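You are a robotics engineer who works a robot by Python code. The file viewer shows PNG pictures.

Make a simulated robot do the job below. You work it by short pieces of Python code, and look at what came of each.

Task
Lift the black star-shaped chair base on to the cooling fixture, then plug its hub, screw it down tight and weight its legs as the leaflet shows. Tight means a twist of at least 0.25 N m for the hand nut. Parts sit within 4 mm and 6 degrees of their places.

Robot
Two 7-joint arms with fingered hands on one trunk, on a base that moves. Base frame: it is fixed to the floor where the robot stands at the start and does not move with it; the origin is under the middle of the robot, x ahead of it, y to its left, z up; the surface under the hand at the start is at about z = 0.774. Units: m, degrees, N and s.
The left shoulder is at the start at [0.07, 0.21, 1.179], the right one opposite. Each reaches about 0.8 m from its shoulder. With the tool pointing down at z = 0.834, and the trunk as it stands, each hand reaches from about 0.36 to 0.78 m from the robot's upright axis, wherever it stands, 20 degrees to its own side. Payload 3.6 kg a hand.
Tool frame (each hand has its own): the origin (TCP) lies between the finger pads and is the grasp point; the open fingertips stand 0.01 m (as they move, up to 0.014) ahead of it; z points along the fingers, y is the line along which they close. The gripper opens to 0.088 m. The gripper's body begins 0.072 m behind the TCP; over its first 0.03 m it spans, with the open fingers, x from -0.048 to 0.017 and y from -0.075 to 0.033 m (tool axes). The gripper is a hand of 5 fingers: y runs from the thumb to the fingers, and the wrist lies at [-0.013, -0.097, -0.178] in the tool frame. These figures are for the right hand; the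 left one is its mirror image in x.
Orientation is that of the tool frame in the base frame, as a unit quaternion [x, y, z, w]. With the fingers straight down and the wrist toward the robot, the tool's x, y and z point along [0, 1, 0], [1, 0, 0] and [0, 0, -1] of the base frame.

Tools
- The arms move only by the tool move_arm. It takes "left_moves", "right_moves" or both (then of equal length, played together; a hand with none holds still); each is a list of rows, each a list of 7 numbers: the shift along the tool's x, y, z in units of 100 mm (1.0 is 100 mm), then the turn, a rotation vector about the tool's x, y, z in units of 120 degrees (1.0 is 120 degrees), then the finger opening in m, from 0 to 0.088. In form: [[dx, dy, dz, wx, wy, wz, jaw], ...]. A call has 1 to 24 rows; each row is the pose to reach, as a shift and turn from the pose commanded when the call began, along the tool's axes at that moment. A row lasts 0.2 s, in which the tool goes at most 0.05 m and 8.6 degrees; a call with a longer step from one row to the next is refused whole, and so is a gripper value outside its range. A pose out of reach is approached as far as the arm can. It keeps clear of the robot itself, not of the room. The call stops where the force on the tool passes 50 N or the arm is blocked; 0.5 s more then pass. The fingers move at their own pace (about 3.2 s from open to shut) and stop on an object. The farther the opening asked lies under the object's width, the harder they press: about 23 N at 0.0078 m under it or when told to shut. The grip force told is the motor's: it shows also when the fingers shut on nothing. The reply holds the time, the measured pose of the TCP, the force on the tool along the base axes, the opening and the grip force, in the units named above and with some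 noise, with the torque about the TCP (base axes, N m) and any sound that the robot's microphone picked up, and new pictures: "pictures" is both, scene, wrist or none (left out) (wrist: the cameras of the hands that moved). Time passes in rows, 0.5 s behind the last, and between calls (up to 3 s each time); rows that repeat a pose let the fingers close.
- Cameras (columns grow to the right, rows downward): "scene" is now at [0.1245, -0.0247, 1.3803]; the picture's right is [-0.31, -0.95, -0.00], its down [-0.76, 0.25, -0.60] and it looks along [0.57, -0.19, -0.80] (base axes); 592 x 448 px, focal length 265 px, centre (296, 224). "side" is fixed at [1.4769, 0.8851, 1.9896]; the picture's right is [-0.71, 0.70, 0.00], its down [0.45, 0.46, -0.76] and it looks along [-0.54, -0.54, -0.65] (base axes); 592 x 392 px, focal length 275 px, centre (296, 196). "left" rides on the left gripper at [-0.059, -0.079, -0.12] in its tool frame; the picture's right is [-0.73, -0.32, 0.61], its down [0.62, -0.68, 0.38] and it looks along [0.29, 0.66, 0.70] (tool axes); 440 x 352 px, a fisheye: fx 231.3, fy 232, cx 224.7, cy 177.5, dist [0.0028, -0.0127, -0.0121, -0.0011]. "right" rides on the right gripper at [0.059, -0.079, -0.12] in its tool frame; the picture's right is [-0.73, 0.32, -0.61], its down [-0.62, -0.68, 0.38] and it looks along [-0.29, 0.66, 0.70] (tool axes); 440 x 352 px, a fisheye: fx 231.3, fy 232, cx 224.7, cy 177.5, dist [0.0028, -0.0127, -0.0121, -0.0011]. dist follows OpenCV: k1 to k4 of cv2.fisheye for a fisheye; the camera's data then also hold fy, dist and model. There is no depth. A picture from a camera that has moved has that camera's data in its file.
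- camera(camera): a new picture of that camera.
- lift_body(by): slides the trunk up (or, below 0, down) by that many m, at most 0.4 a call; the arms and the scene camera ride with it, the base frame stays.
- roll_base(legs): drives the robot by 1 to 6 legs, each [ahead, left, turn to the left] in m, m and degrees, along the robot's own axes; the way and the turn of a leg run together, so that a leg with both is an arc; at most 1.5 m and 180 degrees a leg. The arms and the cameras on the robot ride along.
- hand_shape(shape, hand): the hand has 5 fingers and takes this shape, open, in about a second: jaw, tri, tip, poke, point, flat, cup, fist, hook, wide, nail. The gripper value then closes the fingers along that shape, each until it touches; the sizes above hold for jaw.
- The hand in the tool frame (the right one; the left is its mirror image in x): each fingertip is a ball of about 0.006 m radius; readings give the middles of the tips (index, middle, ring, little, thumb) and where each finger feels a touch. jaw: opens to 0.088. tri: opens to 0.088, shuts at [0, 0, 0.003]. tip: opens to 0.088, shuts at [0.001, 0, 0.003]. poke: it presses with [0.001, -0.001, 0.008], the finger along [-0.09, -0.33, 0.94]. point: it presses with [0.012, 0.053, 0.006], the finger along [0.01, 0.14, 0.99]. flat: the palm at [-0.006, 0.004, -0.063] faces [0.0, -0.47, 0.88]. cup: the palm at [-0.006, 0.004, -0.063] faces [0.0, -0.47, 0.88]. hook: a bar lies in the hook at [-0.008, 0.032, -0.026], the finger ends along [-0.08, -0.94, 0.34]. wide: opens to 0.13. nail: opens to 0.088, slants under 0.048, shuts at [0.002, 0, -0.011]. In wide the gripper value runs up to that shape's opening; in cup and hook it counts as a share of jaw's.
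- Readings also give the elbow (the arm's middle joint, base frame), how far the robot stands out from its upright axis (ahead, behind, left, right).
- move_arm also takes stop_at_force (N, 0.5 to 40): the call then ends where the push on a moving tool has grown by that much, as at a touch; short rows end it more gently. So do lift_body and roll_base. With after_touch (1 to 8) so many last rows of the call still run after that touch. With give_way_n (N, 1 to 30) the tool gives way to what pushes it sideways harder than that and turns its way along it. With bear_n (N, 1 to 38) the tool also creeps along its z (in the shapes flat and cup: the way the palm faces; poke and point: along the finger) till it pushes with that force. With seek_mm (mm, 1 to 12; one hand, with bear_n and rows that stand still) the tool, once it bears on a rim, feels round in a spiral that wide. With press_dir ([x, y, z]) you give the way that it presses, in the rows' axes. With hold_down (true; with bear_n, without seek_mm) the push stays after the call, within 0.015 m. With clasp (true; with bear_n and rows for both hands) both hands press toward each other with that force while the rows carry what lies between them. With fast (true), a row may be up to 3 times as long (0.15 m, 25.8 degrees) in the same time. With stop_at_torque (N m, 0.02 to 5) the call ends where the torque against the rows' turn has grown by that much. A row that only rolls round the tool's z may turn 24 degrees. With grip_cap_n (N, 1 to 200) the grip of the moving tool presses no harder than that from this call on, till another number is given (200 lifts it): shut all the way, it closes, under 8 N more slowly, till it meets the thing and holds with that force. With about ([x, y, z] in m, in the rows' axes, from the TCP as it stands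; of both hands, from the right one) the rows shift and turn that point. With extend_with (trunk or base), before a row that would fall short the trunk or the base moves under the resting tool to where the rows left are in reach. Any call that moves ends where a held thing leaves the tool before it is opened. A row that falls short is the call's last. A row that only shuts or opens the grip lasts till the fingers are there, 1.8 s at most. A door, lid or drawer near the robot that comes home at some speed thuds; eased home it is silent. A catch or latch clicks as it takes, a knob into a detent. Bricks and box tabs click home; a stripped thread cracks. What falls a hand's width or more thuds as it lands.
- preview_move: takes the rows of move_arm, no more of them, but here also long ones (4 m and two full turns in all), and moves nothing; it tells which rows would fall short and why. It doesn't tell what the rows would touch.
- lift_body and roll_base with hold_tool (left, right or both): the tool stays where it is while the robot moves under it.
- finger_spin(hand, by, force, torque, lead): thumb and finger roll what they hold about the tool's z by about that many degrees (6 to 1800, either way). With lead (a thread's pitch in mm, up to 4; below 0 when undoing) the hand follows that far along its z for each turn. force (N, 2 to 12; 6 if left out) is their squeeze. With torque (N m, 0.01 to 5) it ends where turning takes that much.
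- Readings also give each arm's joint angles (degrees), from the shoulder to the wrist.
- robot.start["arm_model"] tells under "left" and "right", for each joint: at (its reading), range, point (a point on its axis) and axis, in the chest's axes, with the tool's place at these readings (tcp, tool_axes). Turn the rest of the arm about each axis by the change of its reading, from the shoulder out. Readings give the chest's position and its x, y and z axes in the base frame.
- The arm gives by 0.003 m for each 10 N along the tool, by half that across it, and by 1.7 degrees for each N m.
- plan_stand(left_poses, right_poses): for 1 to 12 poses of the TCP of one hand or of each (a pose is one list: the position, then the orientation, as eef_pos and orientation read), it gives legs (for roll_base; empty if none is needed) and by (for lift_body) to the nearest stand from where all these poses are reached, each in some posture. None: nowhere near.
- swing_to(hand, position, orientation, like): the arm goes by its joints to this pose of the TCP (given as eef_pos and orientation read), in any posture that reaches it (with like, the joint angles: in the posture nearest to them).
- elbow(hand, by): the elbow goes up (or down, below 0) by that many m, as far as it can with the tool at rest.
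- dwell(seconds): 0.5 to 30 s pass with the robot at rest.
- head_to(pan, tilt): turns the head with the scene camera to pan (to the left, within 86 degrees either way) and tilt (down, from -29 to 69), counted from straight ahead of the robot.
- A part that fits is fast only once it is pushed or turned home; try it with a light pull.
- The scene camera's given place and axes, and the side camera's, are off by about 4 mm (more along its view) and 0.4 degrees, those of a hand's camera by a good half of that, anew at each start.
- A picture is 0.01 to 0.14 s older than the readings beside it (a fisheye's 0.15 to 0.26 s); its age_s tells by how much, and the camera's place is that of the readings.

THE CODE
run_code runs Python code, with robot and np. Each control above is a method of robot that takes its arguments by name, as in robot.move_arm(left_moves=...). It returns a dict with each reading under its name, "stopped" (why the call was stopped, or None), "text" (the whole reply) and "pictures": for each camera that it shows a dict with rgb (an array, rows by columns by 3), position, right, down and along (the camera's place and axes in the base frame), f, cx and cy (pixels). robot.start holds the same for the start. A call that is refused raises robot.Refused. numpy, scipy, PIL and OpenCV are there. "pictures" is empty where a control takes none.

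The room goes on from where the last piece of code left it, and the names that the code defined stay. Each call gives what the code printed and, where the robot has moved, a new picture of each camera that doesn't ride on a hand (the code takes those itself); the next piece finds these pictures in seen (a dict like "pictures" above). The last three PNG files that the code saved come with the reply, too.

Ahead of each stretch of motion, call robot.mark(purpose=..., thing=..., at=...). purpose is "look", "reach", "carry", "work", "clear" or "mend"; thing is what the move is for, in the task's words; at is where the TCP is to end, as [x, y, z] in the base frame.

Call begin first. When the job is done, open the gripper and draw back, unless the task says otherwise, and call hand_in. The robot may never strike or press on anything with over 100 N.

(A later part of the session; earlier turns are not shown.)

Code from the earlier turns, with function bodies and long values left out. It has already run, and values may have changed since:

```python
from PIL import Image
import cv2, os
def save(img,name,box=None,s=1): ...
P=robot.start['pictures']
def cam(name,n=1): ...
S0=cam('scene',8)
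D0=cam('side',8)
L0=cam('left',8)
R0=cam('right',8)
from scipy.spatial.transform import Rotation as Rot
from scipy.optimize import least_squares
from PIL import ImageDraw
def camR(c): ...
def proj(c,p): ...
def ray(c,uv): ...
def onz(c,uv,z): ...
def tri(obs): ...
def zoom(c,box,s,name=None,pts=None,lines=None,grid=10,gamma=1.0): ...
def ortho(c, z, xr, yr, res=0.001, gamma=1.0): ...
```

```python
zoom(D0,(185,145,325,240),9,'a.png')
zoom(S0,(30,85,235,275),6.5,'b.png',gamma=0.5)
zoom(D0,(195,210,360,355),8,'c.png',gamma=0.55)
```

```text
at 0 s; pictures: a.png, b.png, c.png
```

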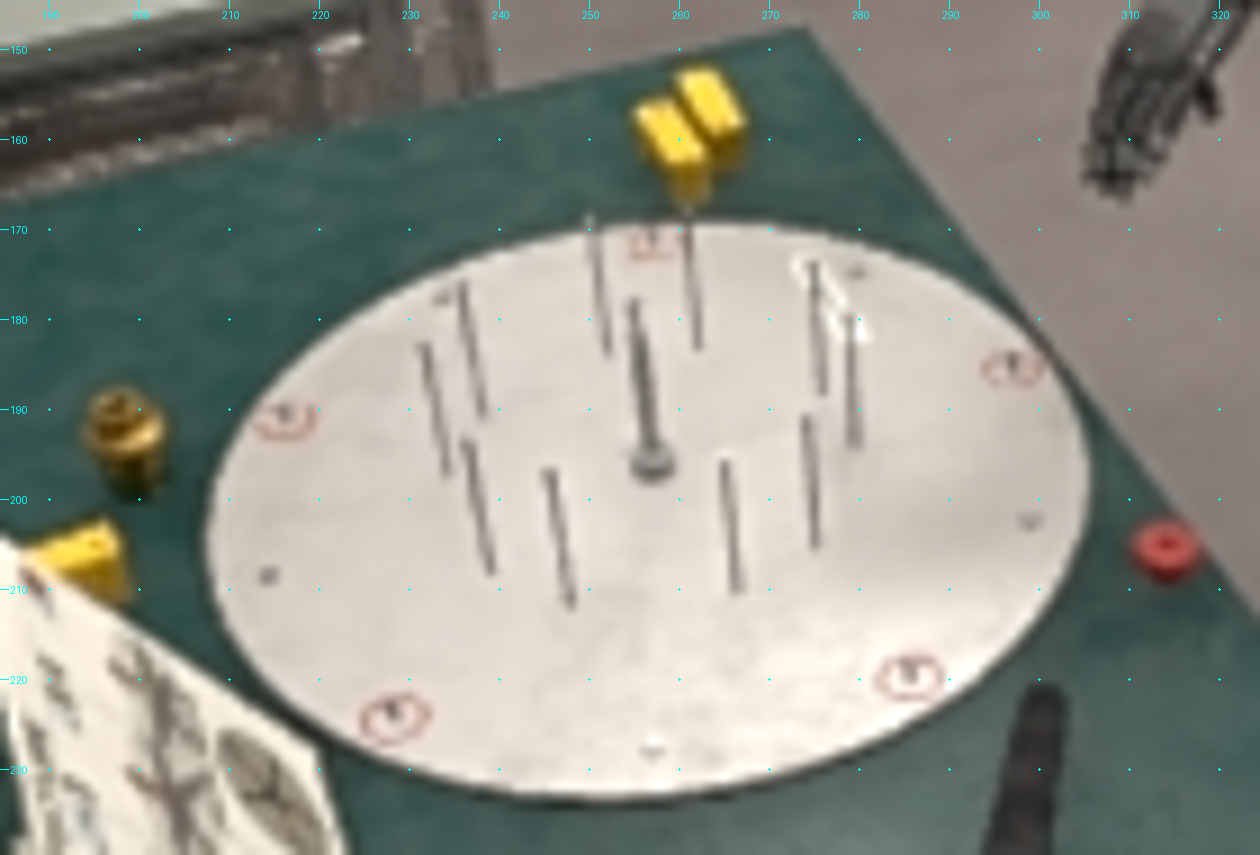

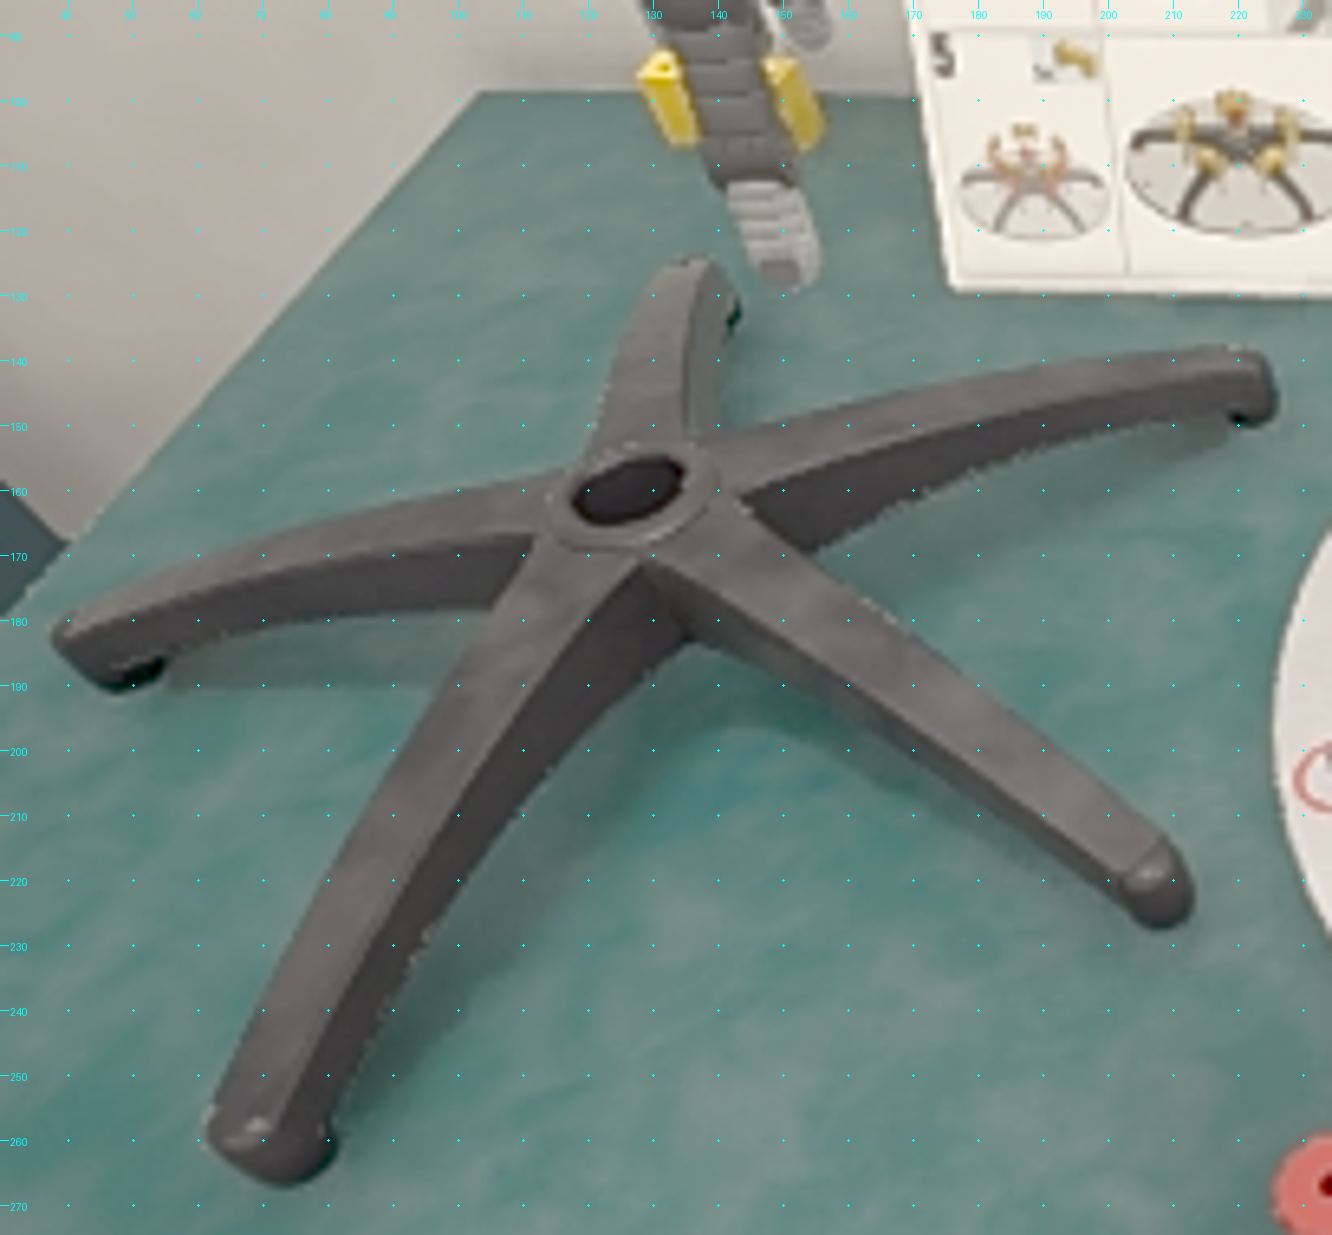

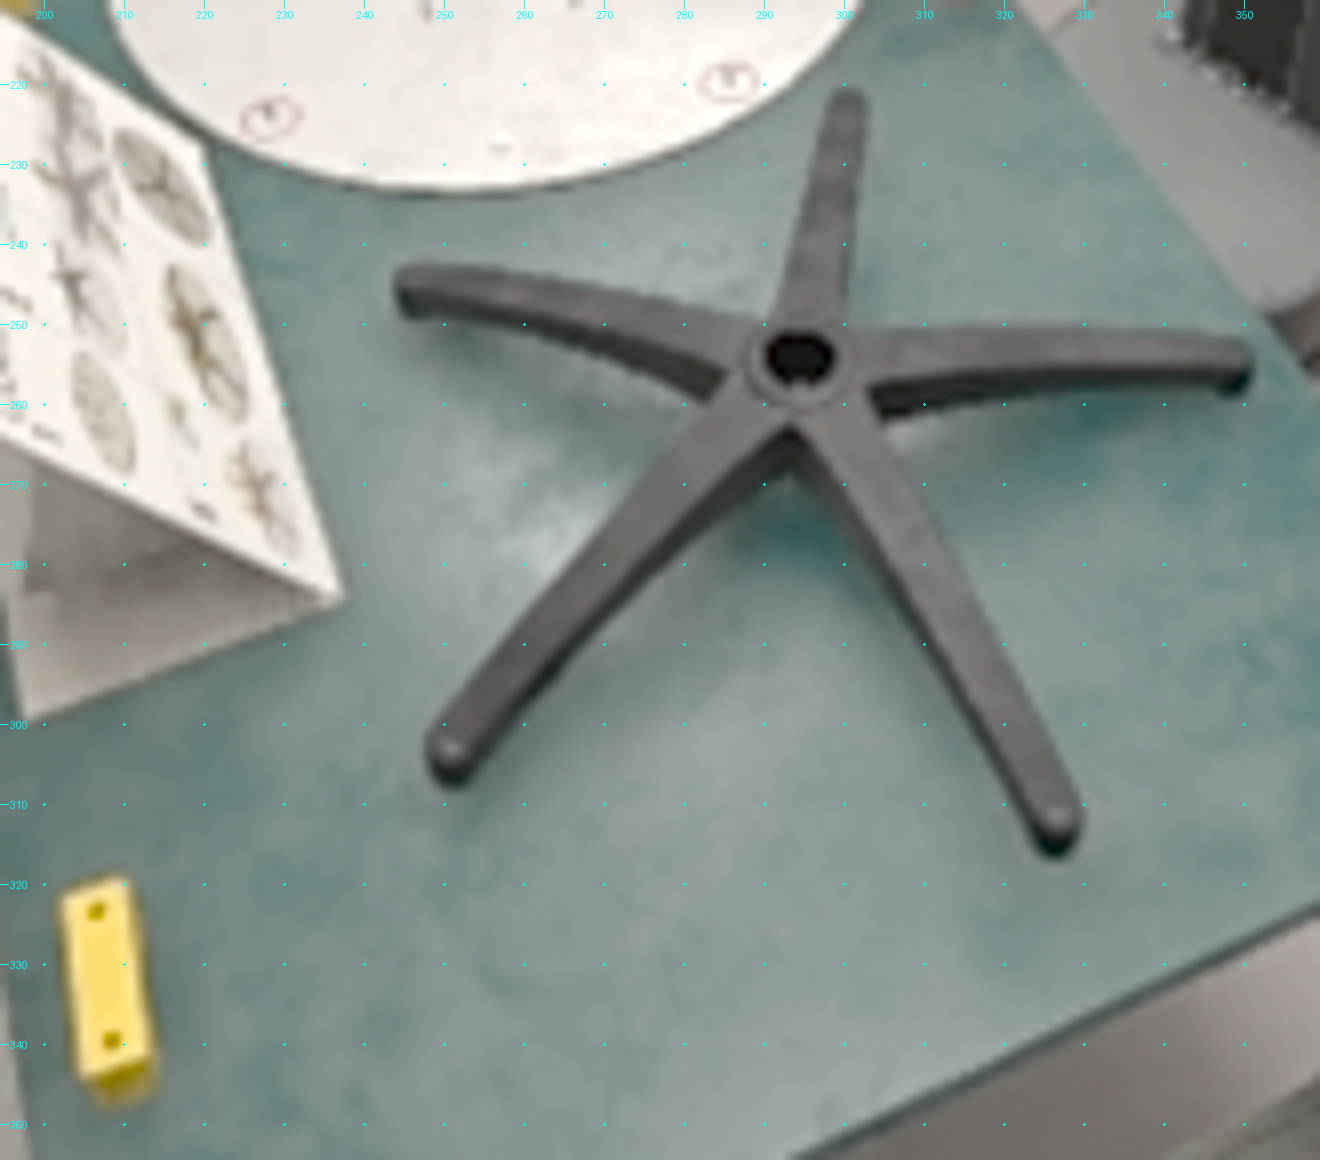

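```python
def uz(box,s): return lambda X,Y:(box[0]+X/s-.5,box[1]+Y/s-.5)
for c in (S0,D0): c['cx']-=.5; c['cy']-=.5
_cam=cam
def cam(name,n=1):
    c=_cam(name,n); c['name']=name
    if name in('scene','side'): c['cx']-=.5; c['cy']-=.5
    return c
S0['name']='scene';D0['name']='side';L0['name']='left';R0['name']='right'
def mk(f,rings,bases,tops,bolts,sp):
    o=[]
    for k,p in enumerate(rings):
        if p: o.append((('ring',k),f(*p),.25))
    for i,p in enumerate(bases):
        if p: o.append((('base',i),f(*p),.5))
    for i,p in enumerate(tops):
        if p: o.append((('top',i),f(*p),.6))
    for i,p in enumerate(bolts):
        if p: o.append((('bolt',i),f(*p),.4))
    if sp: o.append((('sp',0),f(*sp),.6))
    return o
OB=[(S0,mk(uz((220,90),6),[(685,1073),(1241,713),(928,294),(362,286),(100,686)],
 [(595,793),(745,795),(927,690),(953,592),(858,446),(750,397),(547,393),(445,439),(367,578),(402,679)],
 [(614,606),(789,609),(994,500),(1018,399),(908,247),(784,199),(558,194),(443,241),(355,385),(393,485)],
 [(1067,951),(1146,459),(641,238),(166,440),(295,930)],(691,320))),
(R0,mk(uz((10,75),5),[(167,849),None,(1118,591),(816,155),(279,163)],
 [(386,614),(470,750),(702,837),None,(926,627),(915,509),(803,344),(696,288),(502,301),(412,384)],
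 [(422,499),(528,668),(815,786),(962,736),(1064,544),(1044,410),(912,222),(793,150),(569,150),(459,232)],
 [(512,1104),(1078,858),(1010,341),(556,84),(112,442)],(797,389))),
(L0,mk(uz((295,5),4.5),[None,None,(546,201),(166,362),(181,852)],
 [(627,786),None,None,None,(608,348),(513,331),(373,391),(326,472),(349,642),(430,735)],
 [None,None,None,None,(598,197),(492,178),None,(285,324),(317,503),(423,601)],
 [None,None,(338,230),(105,581),(457,1040)],(560,325))),
(D0,mk(uz((185,145),9),[(1012,369),(652,245),(286,420),(394,718),(910,678)],
 [(855,447),(823,394),(699,349),(609,355),(484,419),(448,478),(492,573),(571,607),(738,593),(816,548)],
 [(850,315),(813,262),(688,207),(590,217),(462,282),(423,343),(467,440),(549,468),(725,460),(807,416)],
 [(855,272),(443,298),(268,575),(653,750),(1030,521)],(633,299)))]
def fixpt(F,key):
    cx,cy,z0,a0,Rr,Rd,hw,Hr,Rb,Hb,Hs=F; t,i=key
    def P(a,r,w,z): return np.array([cx+r*np.cos(a)-w*np.sin(a),cy+r*np.sin(a)+w*np.cos(a),z0+z])
    A=lambda k:np.radians(a0+72*k)
    if t=='ring': return P(A(i),Rr,0,0)
    if t=='base': return P(A(i//2),Rd,hw*(2*(i%2)-1),0)
    if t=='top': return P(A(i//2),Rd,hw*(2*(i%2)-1),Hr)
    if t=='bolt': return P(A(i+.5),Rb,0,Hb)
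    if t=='sp': return P(0,0,0,Hs)
def corr(c,e):
    R=camR(c); d=dict(c); R2=R@Rot.from_rotvec(e[3:]).as_matrix()
    d['position']=np.asarray(c['position'])+R@e[:3]; d['right'],d['down'],d['along']=R2.T
    return d
names=['scene','right','left','side']
SIG={'scene':np.array([.003,.003,.005,.005,.005,.005]),'side':np.array([.003,.003,.005,.005,.005,.005]),'right':np.array([.0017,.0017,.003,.003,.003,.003]),'left':np.array([.0017,.0017,.003,.003,.003,.003])}
def res(x):
    F=x[:11]; r=[]
    E={n:x[11+6*i:17+6*i] for i,n in enumerate(names)}
    for c,ob in OB:
        cc=corr(c,E[c['name']])
        for key,uv,s in ob: r+=list((proj(cc,fixpt(F,key))-uv)/s)
    for n in names: r+=list(E[n]/SIG[n])
    return np.array(r)
x0=np.r_[[.62,-.31,.785,160,.27,.13,.035,.12,.27,.003,.15],np.zeros(24)]
r=least_squares(res,x0,x_scale='jac',loss='soft_l1',f_scale=2)
F=r.x[:11]; E={n:r.x[11+6*i:17+6*i] for i,n in enumerate(names)}
print(F, np.sqrt(np.diag(np.linalg.inv(r.jac.T@r.jac)))[:11]); print(E); print(np.std(r.fun),np.abs(r.fun).max())
C=lambda c:corr(c,E[c['name']])
```

```text
[  0.6671  -0.3157   0.7745 159.7576   0.2979   0.1501   0.0361   0.1275   0.2899   0.0034   0.1574] [0.002  0.0016 0.0028 0.1108 0.0011 0.0006 0.0003 0.0007 0.0011 0.0006 0.0014]
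{'scene': array([ 0.0037, -0.0016,  0.0008, -0.008 , -0.0044,  0.0035]), 'right': array([-0.0003,  0.0004,  0.0036, -0.0041,  0.0006, -0.0001]), 'left': array([-0.0017,  0.0011, -0.0014, -0.001 , -0.0009, -0.    ]), 'side': array([-0.0007, -0.    ,  0.0006, -0.0005, -0.0023, -0.0004])}
0.4760296651986742 1.6975405702173418
at 0 s; pictures: none, as the robot has not moved
```

```python
def tile(ims,name,cols=None):
    cols=cols or len(ims); rows=(len(ims)+cols-1)//cols
    w=max(i.width for i in ims); h=max(i.height for i in ims)
    T=Image.new('RGB',(w*cols,h*rows))
    for k,i in enumerate(ims): T.paste(i,(w*(k%cols),h*(k//cols)))
    T.save(name)
zoom(S0,(283,90,383,132),14,'a.png',grid=5)
zoom(L0,(310,10,410,65),14,'b.png',grid=5)
tile([zoom(S0,(445,205,525,255),9,grid=5),zoom(R0,(165,302,245,352),9,grid=5),zoom(R0,(190,92,270,155),9,grid=5),zoom(L0,(150,95,230,145),9,grid=5)],'c.png',2)
```

```text
at 0 s; pictures: a.png, b.png, c.png
```

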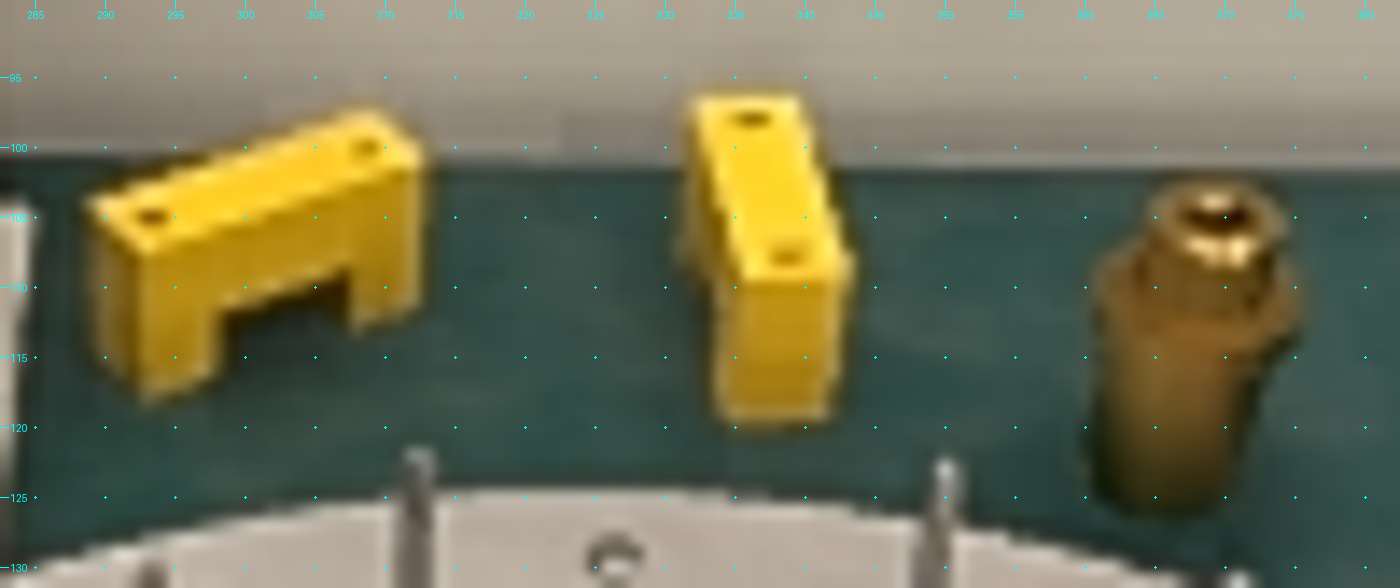

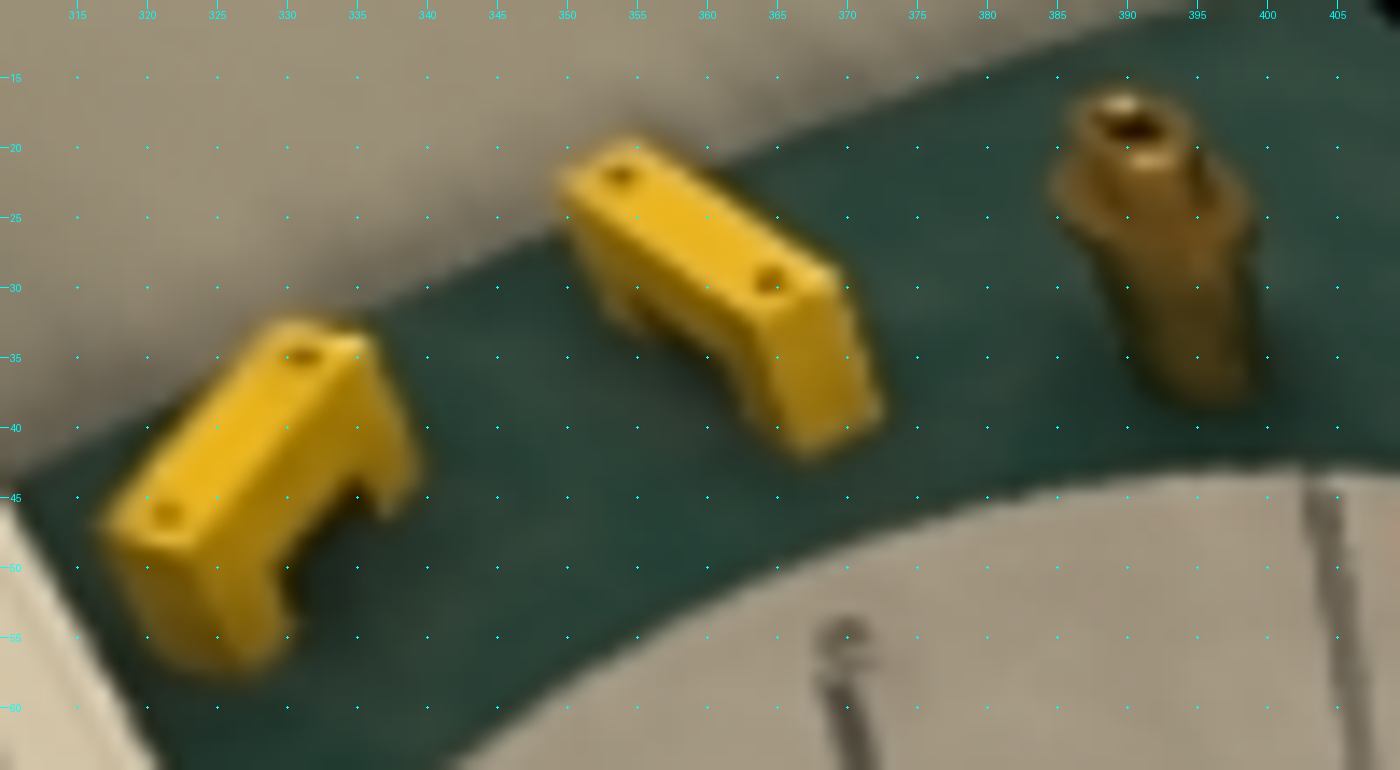

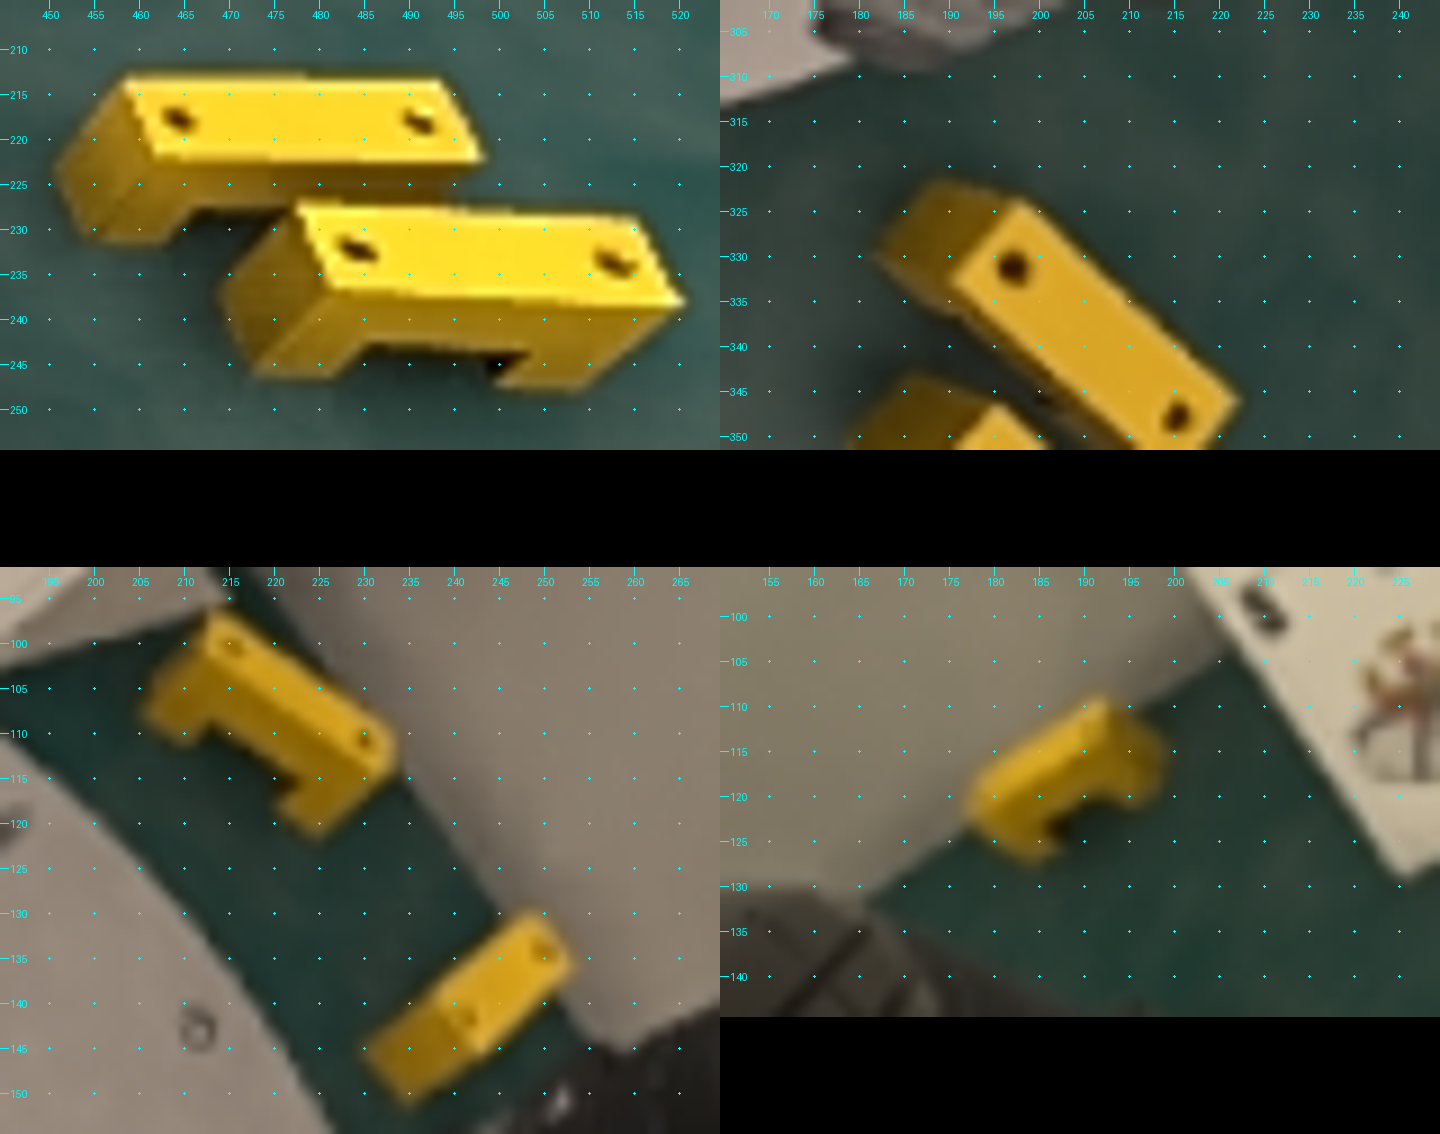

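```python
s,l,rr,d=C(S0),C(L0),C(R0),C(D0)
a=uz((283,90),14); b=uz((310,10),14); c1=uz((445,205),9); c2=lambda X,Y:uz((165,302),9)(X-720,Y); c3=lambda X,Y:uz((190,92),9)(X,Y-567); c4=lambda X,Y:uz((150,95),9)(X-720,Y-567)
da=uz((185,145),9); dc=uz((195,210),8); sb=uz((30,85),6.5); sa=uz((220,90),6); lc=uz((295,5),4.5); f3=uz((0,0),3)
print('W3 h1',tri([(s,a(152,217)),(l,b(167,514)),(rr,c3(231,646))]))
print('W3 h2',tri([(s,a(366,149)),(l,b(302,356)),(rr,c3(365,740))]))
print('W4 h1',tri([(s,a(788,257)),(l,b(769,282)),(rr,c3(466,1018))]))
print('W4 h2',tri([(s,a(751,119)),(l,b(620,176)),(rr,c3(543,950))]))
print('plug top',tri([(s,a(1216,218)),(l,b(1132,128)),(d,da(118,405))]))
print('W1 h1',tri([(s,c1(178,119)),(rr,c2(1013,268))]))
print('W1 h2',tri([(s,c1(419,123)),(rr,c2(1177,417))]))
print('W1 corners',tri([(s,c1(123,77)),(rr,c2(1021,199))]),tri([(s,c1(155,158)),(rr,c2(951,280))]),tri([(s,c1(441,80)),(rr,c2(1241,400))]))
print('W1 bottom',tri([(s,c1(52,170)),(rr,c2(937,180))]),tri([(s,c1(82,243)),(rr,c2(875,255))]))
print('nut',tri([(s,sa(93,1062)),(l,lc(340,1241)),(d,da(1166,543))]))
print('hub',tri([(s,sb(628,490)),(d,dc(800,357)),(rr,f3(206,46))]))
print('table corner far left',tri([(s,sb(480,91)),(d,(207,392))]))
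print('table corner near left',tri([(l,f3(452,940)),(d,uz((140,120),4)(1018,741))]))
print('table corner near right',tri([(s,uz((0,0),2.5)(1450,738)),(d,da(805,28))]))
print('table corner far right',tri([(s,uz((0,0),2.5)(1158,259)),(d,uz((140,120),4)(118,205))]))
print('leaflet bl',tri([(s,sb(952,292)),(d,dc(343,600)),(l,f3(678,388)),(rr,f3(395,95))]))
print('leaflet br',tri([(s,sa(377,246)),(l,lc(145,323)),(rr,uz((10,75),5)(868,148))]))
print('leaflet tr',tri([(s,uz((155,30),8)(1017,71)),(rr,f3(759,158)),(d,uz((140,120),4)(168,331))]))
print('leaflet tl',tri([(s,uz((155,30),8)(55,63)),(l,f3(541,193)),(d,uz((140,120),4)(213,575))]))
```

```text
W3 h1 (array([ 1.0935, -0.3333,  0.8082]), array([-0.1,  0. , -0. , -0.1, -0.1,  0.1]))
W3 h2 (array([ 1.1099, -0.4031,  0.808 ]), array([-0.3, -0. ,  0.1, -0.2,  0. ,  0.2]))
W4 h1 (array([ 1.0231, -0.5013,  0.8033]), array([-0. ,  0.1,  0.1,  0.1,  0.2, -0.1]))
W4 h2 (array([ 1.0901, -0.5183,  0.8067]), array([-0.1,  0.1,  0. , -0.1,  0. ,  0. ]))
plug top (array([ 0.9464, -0.5878,  0.8402]), array([-0.1,  0.1,  0.1, -0.2, -0. ,  0. ]))
W1 h1 (array([ 0.4026, -0.6015,  0.8065]), array([ 0.4,  0. , -0.2, -0.3]))
W1 h2 (array([ 0.3785, -0.6687,  0.8068]), array([ 0.2, -0. , -0.2, -0.2]))
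W1 corners (array([ 0.4211, -0.5954,  0.8074]), array([ 0.3,  0. , -0.1, -0.3])) (array([ 0.393 , -0.5864,  0.8053]), array([ 0.4,  0. , -0.2, -0.4])) (array([ 0.3897, -0.6869,  0.8072]), array([ 0.3, -0. , -0.2, -0.3]))
W1 bottom (array([ 0.4214, -0.5975,  0.7581]), array([ 0.4,  0.1, -0.2, -0.4])) (array([ 0.3937, -0.588 ,  0.7588]), array([ 0.7,  0.1, -0.3, -0.6]))
nut (array([0.4631, 0.0223, 0.7892]), array([-0., -0.,  0., -0.,  0.,  0.]))
hub (array([0.8711, 0.2586, 0.8636]), array([ 0.2, -0. ,  0.1,  0.1, -0.1, -0.2]))
table corner far left (array([1.4958, 0.4314, 0.7647]), array([ 0.4, -0.4,  0.4,  0.2]))
table corner near left (array([0.6858, 0.7406, 0.7603]), array([ 0.1, -0.2,  0.3, -0.1]))
table corner near right (array([ 0.1425, -0.7466,  0.7649]), array([-0. ,  0.1, -0.2, -0.3]))
table corner far right (array([ 0.9495, -1.0588,  0.7619]), array([-0.1,  0.1, -0.1, -0.4]))
leaflet bl (array([1.1521, 0.1358, 0.7623]), array([ 0.2, -0.4, -0.1,  0.1,  0.2,  0.1, -0.4, -0.2]))
leaflet br (array([ 1.0046, -0.2572,  0.7661]), array([-0.5, -0.2,  0.3,  0. ,  0.1,  0.2]))
leaflet tr (array([ 1.1461, -0.3083,  1.0264]), array([-0.7, -0.2,  0.6,  0.7,  0.5,  0.3]))
leaflet tl (array([1.2961, 0.0838, 1.0248]), array([ 0.3, -0.1, -0.1, -0.2,  0.4,  0.4]))
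at 0 s; pictures: none, as the robot has not moved
```

```python
ZT=0.762
TA=np.radians(F[3]-180); Uh=np.array([np.cos(TA),np.sin(TA),0]); Vh=np.array([-np.sin(TA),np.cos(TA),0]); Zh=np.array([0,0,1.])
def uv_(p): return np.array([p[0]*Uh[0]+p[1]*Uh[1],p[0]*Vh[0]+p[1]*Vh[1]])
def xy_(u,v,z=0): return u*Uh+v*Vh+z*Zh
hub=np.array([0.8711,0.2586,0.8636])
for o in [[(s,sb(1150,868)),(d,dc(848,100)),(l,f3(937,687))],[(s,sb(1243,358)),(d,dc(415,277)),(l,f3(826,366))],[(s,sb(692,268)),(d,dc(450,745))],[(s,sb(75,628)),(d,dc(1057,815))],[(s,sb(247,1122)),(d,dc(1237,352))]]:
    p,e=tri(o); q=p-hub; print(p,e,np.hypot(*q[:2]),np.degrees(np.arctan2(q[1],q[0])))
ims=[]
for c,box in [(S0,(20,100,250,290)),(D0,(200,180,400,350)),(L0,(150,100,350,320)),(R0,(0,0,200,150))]:
    im=c['rgb'].astype(float); g=(im[...,1]-im[...,0])
    cc=dict(c); cc['rgb']=np.repeat(np.clip(60+g*4,0,255).astype(np.uint8)[...,None],3,2)
    ims.append(zoom(cc,box,3,grid=20))
tile(ims,'a.png',2)
```

```text
[0.6381 0.0712 0.7912] [-0.1 -0.1 -0.   0.1  0.1  0. ] 0.2989557451543464 -141.1922524817722
[ 0.9762 -0.0199  0.7948] [-0.4  0.7 -0.2 -0.3 -0.1 -0.6] 0.2977121172449189 -69.32814521730013
[1.1709 0.2733 0.7931] [-0.2  0.2 -0.3 -0.2] 0.3001945319337157 2.805839663158473
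[0.9513 0.549  0.7928] [ 0.2 -0.2  0.4  0. ] 0.30126810316647257 74.55758716627112
[0.6207 0.4213 0.7929] [-0.1  0.1 -0.2 -0. ] 0.2985860758720329 146.9898012797989
at 0 s; pictures: a.png
```

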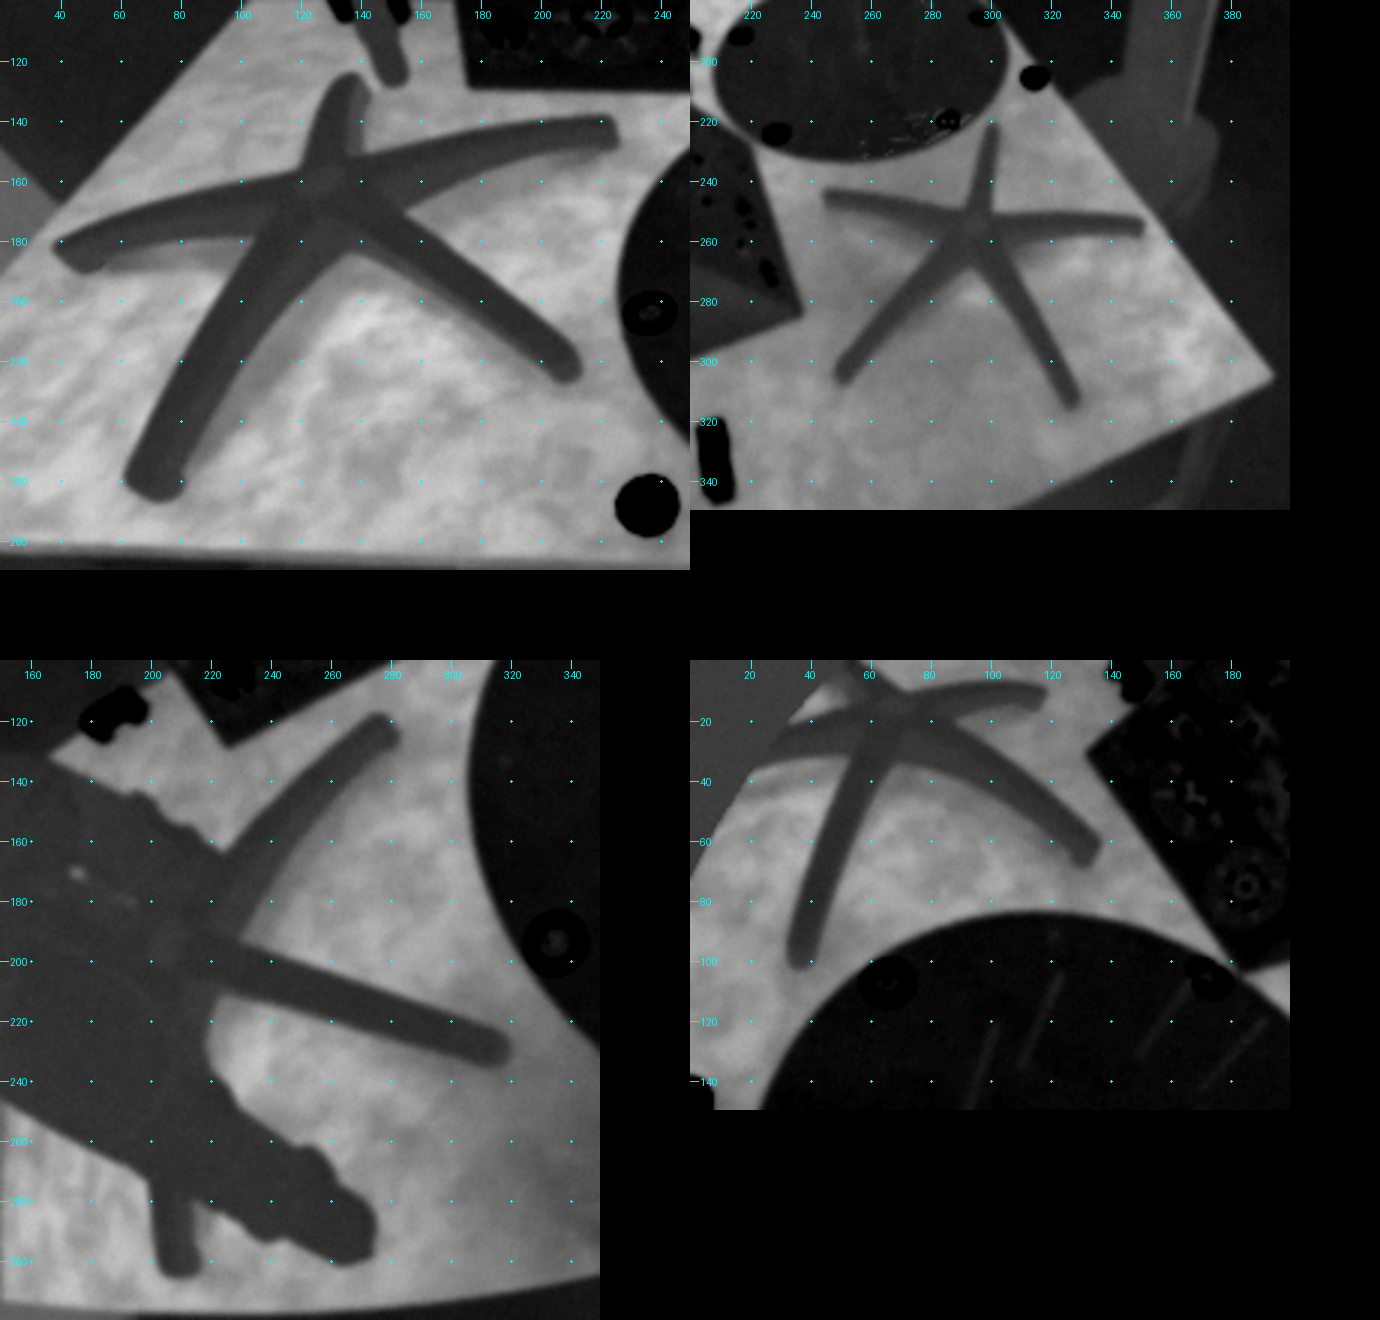

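```python
from scipy import ndimage as ndi
def subedges(g,mask,keep,off=2.2):
    cs,_=cv2.findContours(mask.astype(np.uint8),cv2.RETR_LIST,cv2.CHAIN_APPROX_NONE)
    P=np.concatenate([c[:,0,:] for c in cs if len(c)>20]).astype(float)
    P=P[[keep(*p) for p in P]]
    ms=ndi.gaussian_filter(mask.astype(float),1.5); gy,gx=np.gradient(ms)
    n=-np.stack([gx[P[:,1].astype(int),P[:,0].astype(int)],gy[P[:,1].astype(int),P[:,0].astype(int)]],1); n/=np.linalg.norm(n,axis=1,keepdims=True)+1e-9
    ts=np.linspace(-off+.4,off+.4,23); out=[]
    for p,nn in zip(P,n):
        q=p+ts[:,None]*nn; v=ndi.map_coordinates(g,[q[:,1],q[:,0]],order=1,mode='nearest'); m=(v[0]+v[-1])/2
        i=np.where((v[:-1]-m)*(v[1:]-m)<0)[0]
        if len(i)==1: i=i[0]; t=ts[i]+(m-v[i])/(v[i+1]-v[i])*(ts[1]-ts[0]); out.append(p+t*nn)
    return np.array(out)
RK=np.array([0.04,0.105,0.17,0.235,0.30])
from scipy.interpolate import CubicSpline
def sdf_base(p,sh):
    # p in chair frame, z=0 at feet
    top=CubicSpline(RK,sh[0:5]); bot=CubicSpline(RK,sh[5:10]); w0,w1,Rl,rb,hb=sh[10:15]
    a=np.arctan2(p[...,1],p[...,0]); r=np.hypot(p[...,0],p[...,1]); a=(a+np.pi/5)%(2*np.pi/5)-np.pi/5
    x=r*np.cos(a); y=np.abs(r*np.sin(a)); z=p[...,2]; xc=np.clip(x,0.03,0.3)
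    hw=w0+(w1-w0)*(xc-0.04)/0.26
    d1=np.maximum.reduce([y-hw,z-top(xc),bot(xc)-z,x-Rl])
    rr_=np.hypot(x-Rl,y); cr=0.007
    q1=rr_-rb+cr; q2=z-hb+cr
    d2=np.maximum(np.hypot(np.maximum(q1,0),np.maximum(q2,0))+np.minimum(np.maximum(q1,q2),0)-cr,-z)
    return np.minimum(d1,d2)
def rays(c,P):
    return np.asarray(c['position']),np.array([ray(c,p)[1] for p in P])
def silres(o,D,pos,R,sh,n=70):
    o2=(o-pos)@R; D2=D@R; zs=np.linspace(-0.004,0.108,n)
    t=(zs[None]-o2[2])/D2[:,2:3]; v=sdf_base(o2+t[...,None]*D2[:,None],sh); i=v.argmin(1)
    zz=zs[i][:,None]+np.linspace(-1,1,15)[None]*(zs[1]-zs[0]); t=(zz-o2[2])/D2[:,2:3]
    return sdf_base(o2+t[...,None]*D2[:,None],sh).min(1)
sh0=np.array([.098,.09,.075,.055,.03, .04,.042,.038,.025,.008, .025,.016,.298,.016,.033])
data=[]
for c,box in [(S0,(20,118,235,275)),(D0,(238,215,356,322)),(L0,(195,110,325,310)),(R0,(25,3,142,106))]:
    im=c['rgb'].astype(float); g=(im[...,1]-im[...,0])
    P=subedges(g,ndi.gaussian_filter(g,.6)<5,lambda u,v:box[0]<u<box[2] and box[1]<v<box[3])
    o,D=rays(C(c),P); e=silres(o,D,np.array([.8711,.2586,ZT]),Rot.from_euler('z',2.77,degrees=True).as_matrix(),sh0)
    k=np.abs(e)<0.008; data.append((o,D[k],P[k])); print(len(P),k.sum())
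def f(x):
    R=Rot.from_euler('z',x[2],degrees=True).as_matrix()
    return np.concatenate([silres(o,D,np.array([x[0],x[1],ZT]),R,x[3:]) for o,D,_ in data])*1000
r=least_squares(f,np.r_[.8711,.2586,2.77,sh0],loss='cauchy',f_scale=1,x_scale=np.r_[.001,.001,.2,np.ones(15)*.001],diff_step=None)
print(r.x,np.median(np.abs(r.fun))); CB=r.x[:3].copy(); SH=r.x[3:].copy()
def base_lines(pos,R,sh=None):
    sh=SH if sh is None else sh
    top=CubicSpline(RK,sh[0:5]); bot=CubicSpline(RK,sh[5:10]); w0,w1,Rl,rb,hb=sh[10:15]; Ls=[]
    x=np.linspace(.036,Rl,20); hw=w0+(w1-w0)*(x-0.04)/0.26; t=np.linspace(0,2*np.pi,25)
    for k in range(5):
        Rk=R@Rot.from_euler('z',72*k,degrees=True).as_matrix()
        for sg in(-1,1):
            for fz in(top,bot): Ls.append(np.c_[x,sg*hw,fz(x)]@Rk.T+pos)
        Ls.append(np.c_[Rl+rb*np.cos(t),rb*np.sin(t),0*t]@Rk.T+pos)
    Ls.append(np.c_[.025*np.cos(t),.025*np.sin(t),0*t+.1016]@R.T+pos)
    return Ls
Rz=lambda a:Rot.from_euler('z',a,degrees=True).as_matrix()
zoom(s,(30,85,235,275),6.5,'b.png',gamma=0.5,lines=base_lines(np.r_[CB[:2],ZT],Rz(CB[2])))
```

```text
938 692
529 433
742 443
547 417
[0.8727 0.2589 2.7834 0.0977 0.086  0.0731 0.0553 0.0335 0.04   0.0486 0.0445 0.0297 0.0065 0.0212 0.0143 0.2976 0.0147 0.0349] 0.4301339340471201
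at 0 s; pictures: b.png
```

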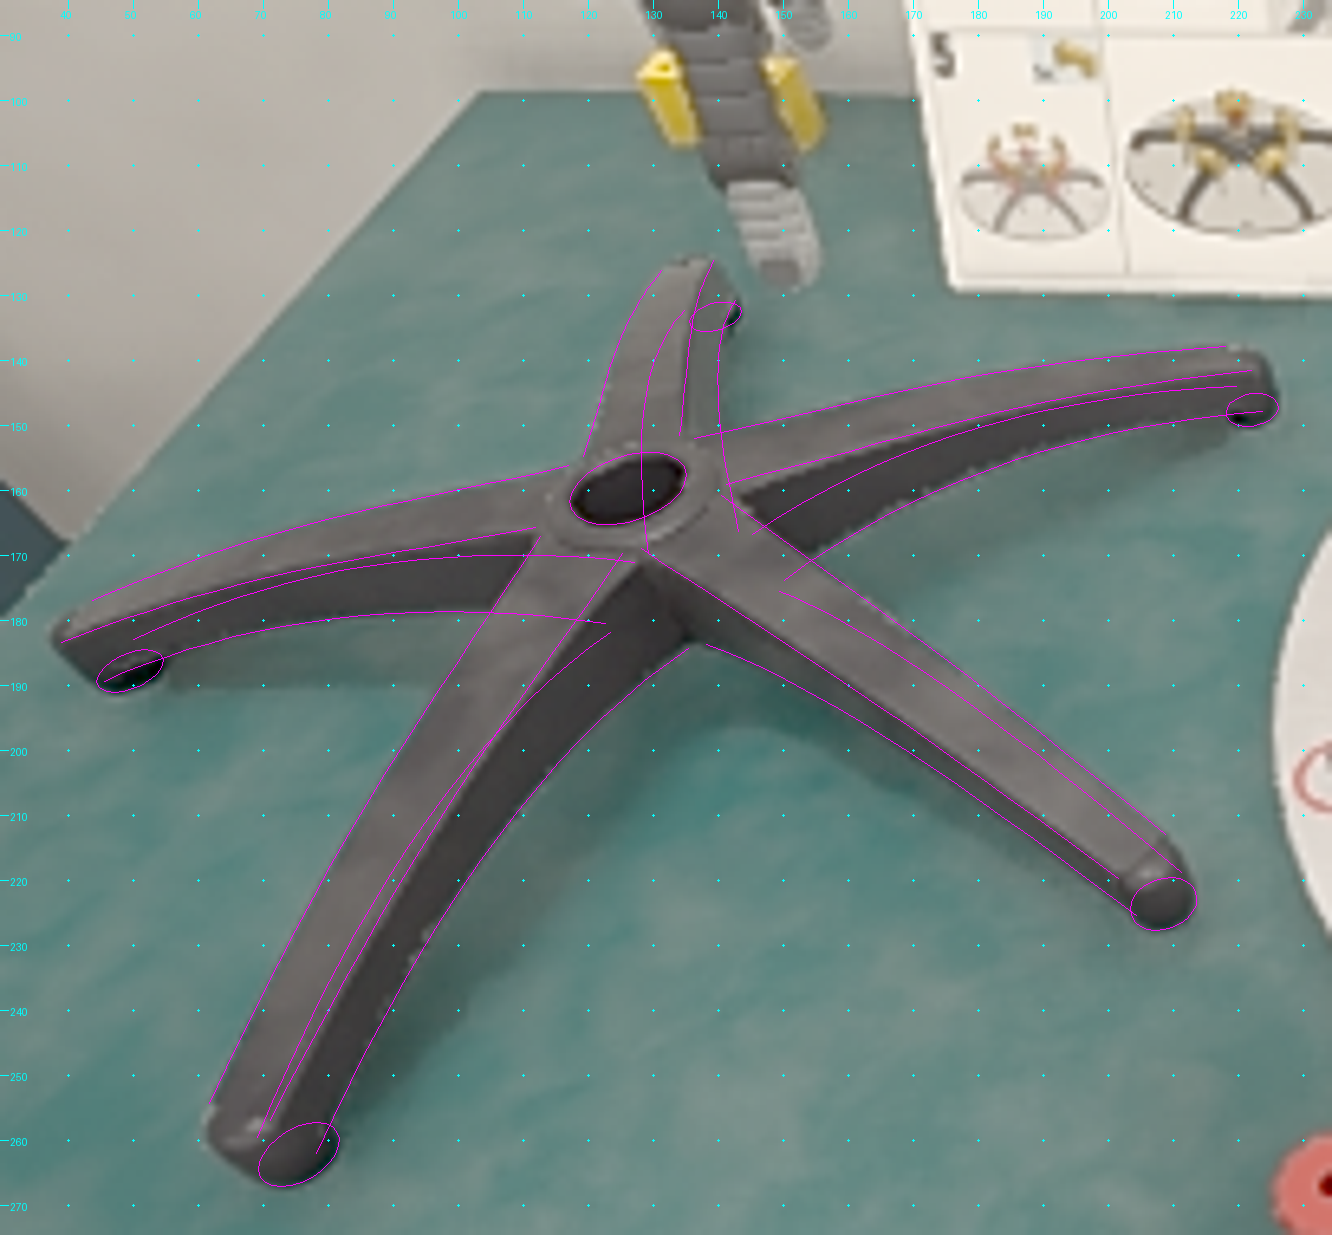

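```python
def circ(c,r,z,n=40):
    t=np.linspace(0,2*np.pi,n); return np.c_[c[0]+r*np.cos(t),c[1]+r*np.sin(t),0*t+z]
zoom(d,(255,65,425,392),4.2,'a.png',gamma=0.55,grid=20,lines=[[(0,0,0),(0,0,1.4)],circ((0,0),.1,.762),circ((0,0),.15,.762),circ((0,0),.267,.0)])
zoom(s,(0,120,592,448),2.4,'b.png',gamma=0.6,grid=20)
zoom(d,(290,70,410,260),7,'c.png',gamma=0.5,grid=20)
for p in [(126,335),(430,352),(0,350),(30,300)]: print(p,uv_(onz(s,p,0.0)))
print('side leg',uv_(onz(d,(355,365),0)))
for z in(.15,.2,.25,.3): print(z,[onz(s,p,z)[:2] for p in [(320,380),(250,402),(230,432)]],[onz(l,p,z)[:2] for p in [(435,294),(372,338)]])
```

```text
(126, 335) [0.4327 0.877 ]
(430, 352) [ 0.4082 -0.6057]
(0, 350) [0.3436 1.4574]
(30, 300) [0.5903 1.4691]
side leg [0.4631 0.9043]
0.15 [array([ 0.2177, -0.1552]), array([0.2334, 0.1281]), array([0.1667, 0.2172])] [array([ 0.184 , -0.1864]), array([0.2031, 0.1674])]
0.2 [array([ 0.2139, -0.15  ]), array([0.229 , 0.1217]), array([0.1651, 0.2072])] [array([ 0.1959, -0.1784]), array([0.2142, 0.16  ])]
0.25 [array([ 0.2102, -0.1449]), array([0.2246, 0.1154]), array([0.1634, 0.1972])] [array([ 0.2079, -0.1704]), array([0.2254, 0.1527])]
0.3 [array([ 0.2064, -0.1398]), array([0.2202, 0.109 ]), array([0.1617, 0.1872])] [array([ 0.2198, -0.1623]), array([0.2365, 0.1454])]
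at 0 s; pictures: a.png, b.png, c.png
```

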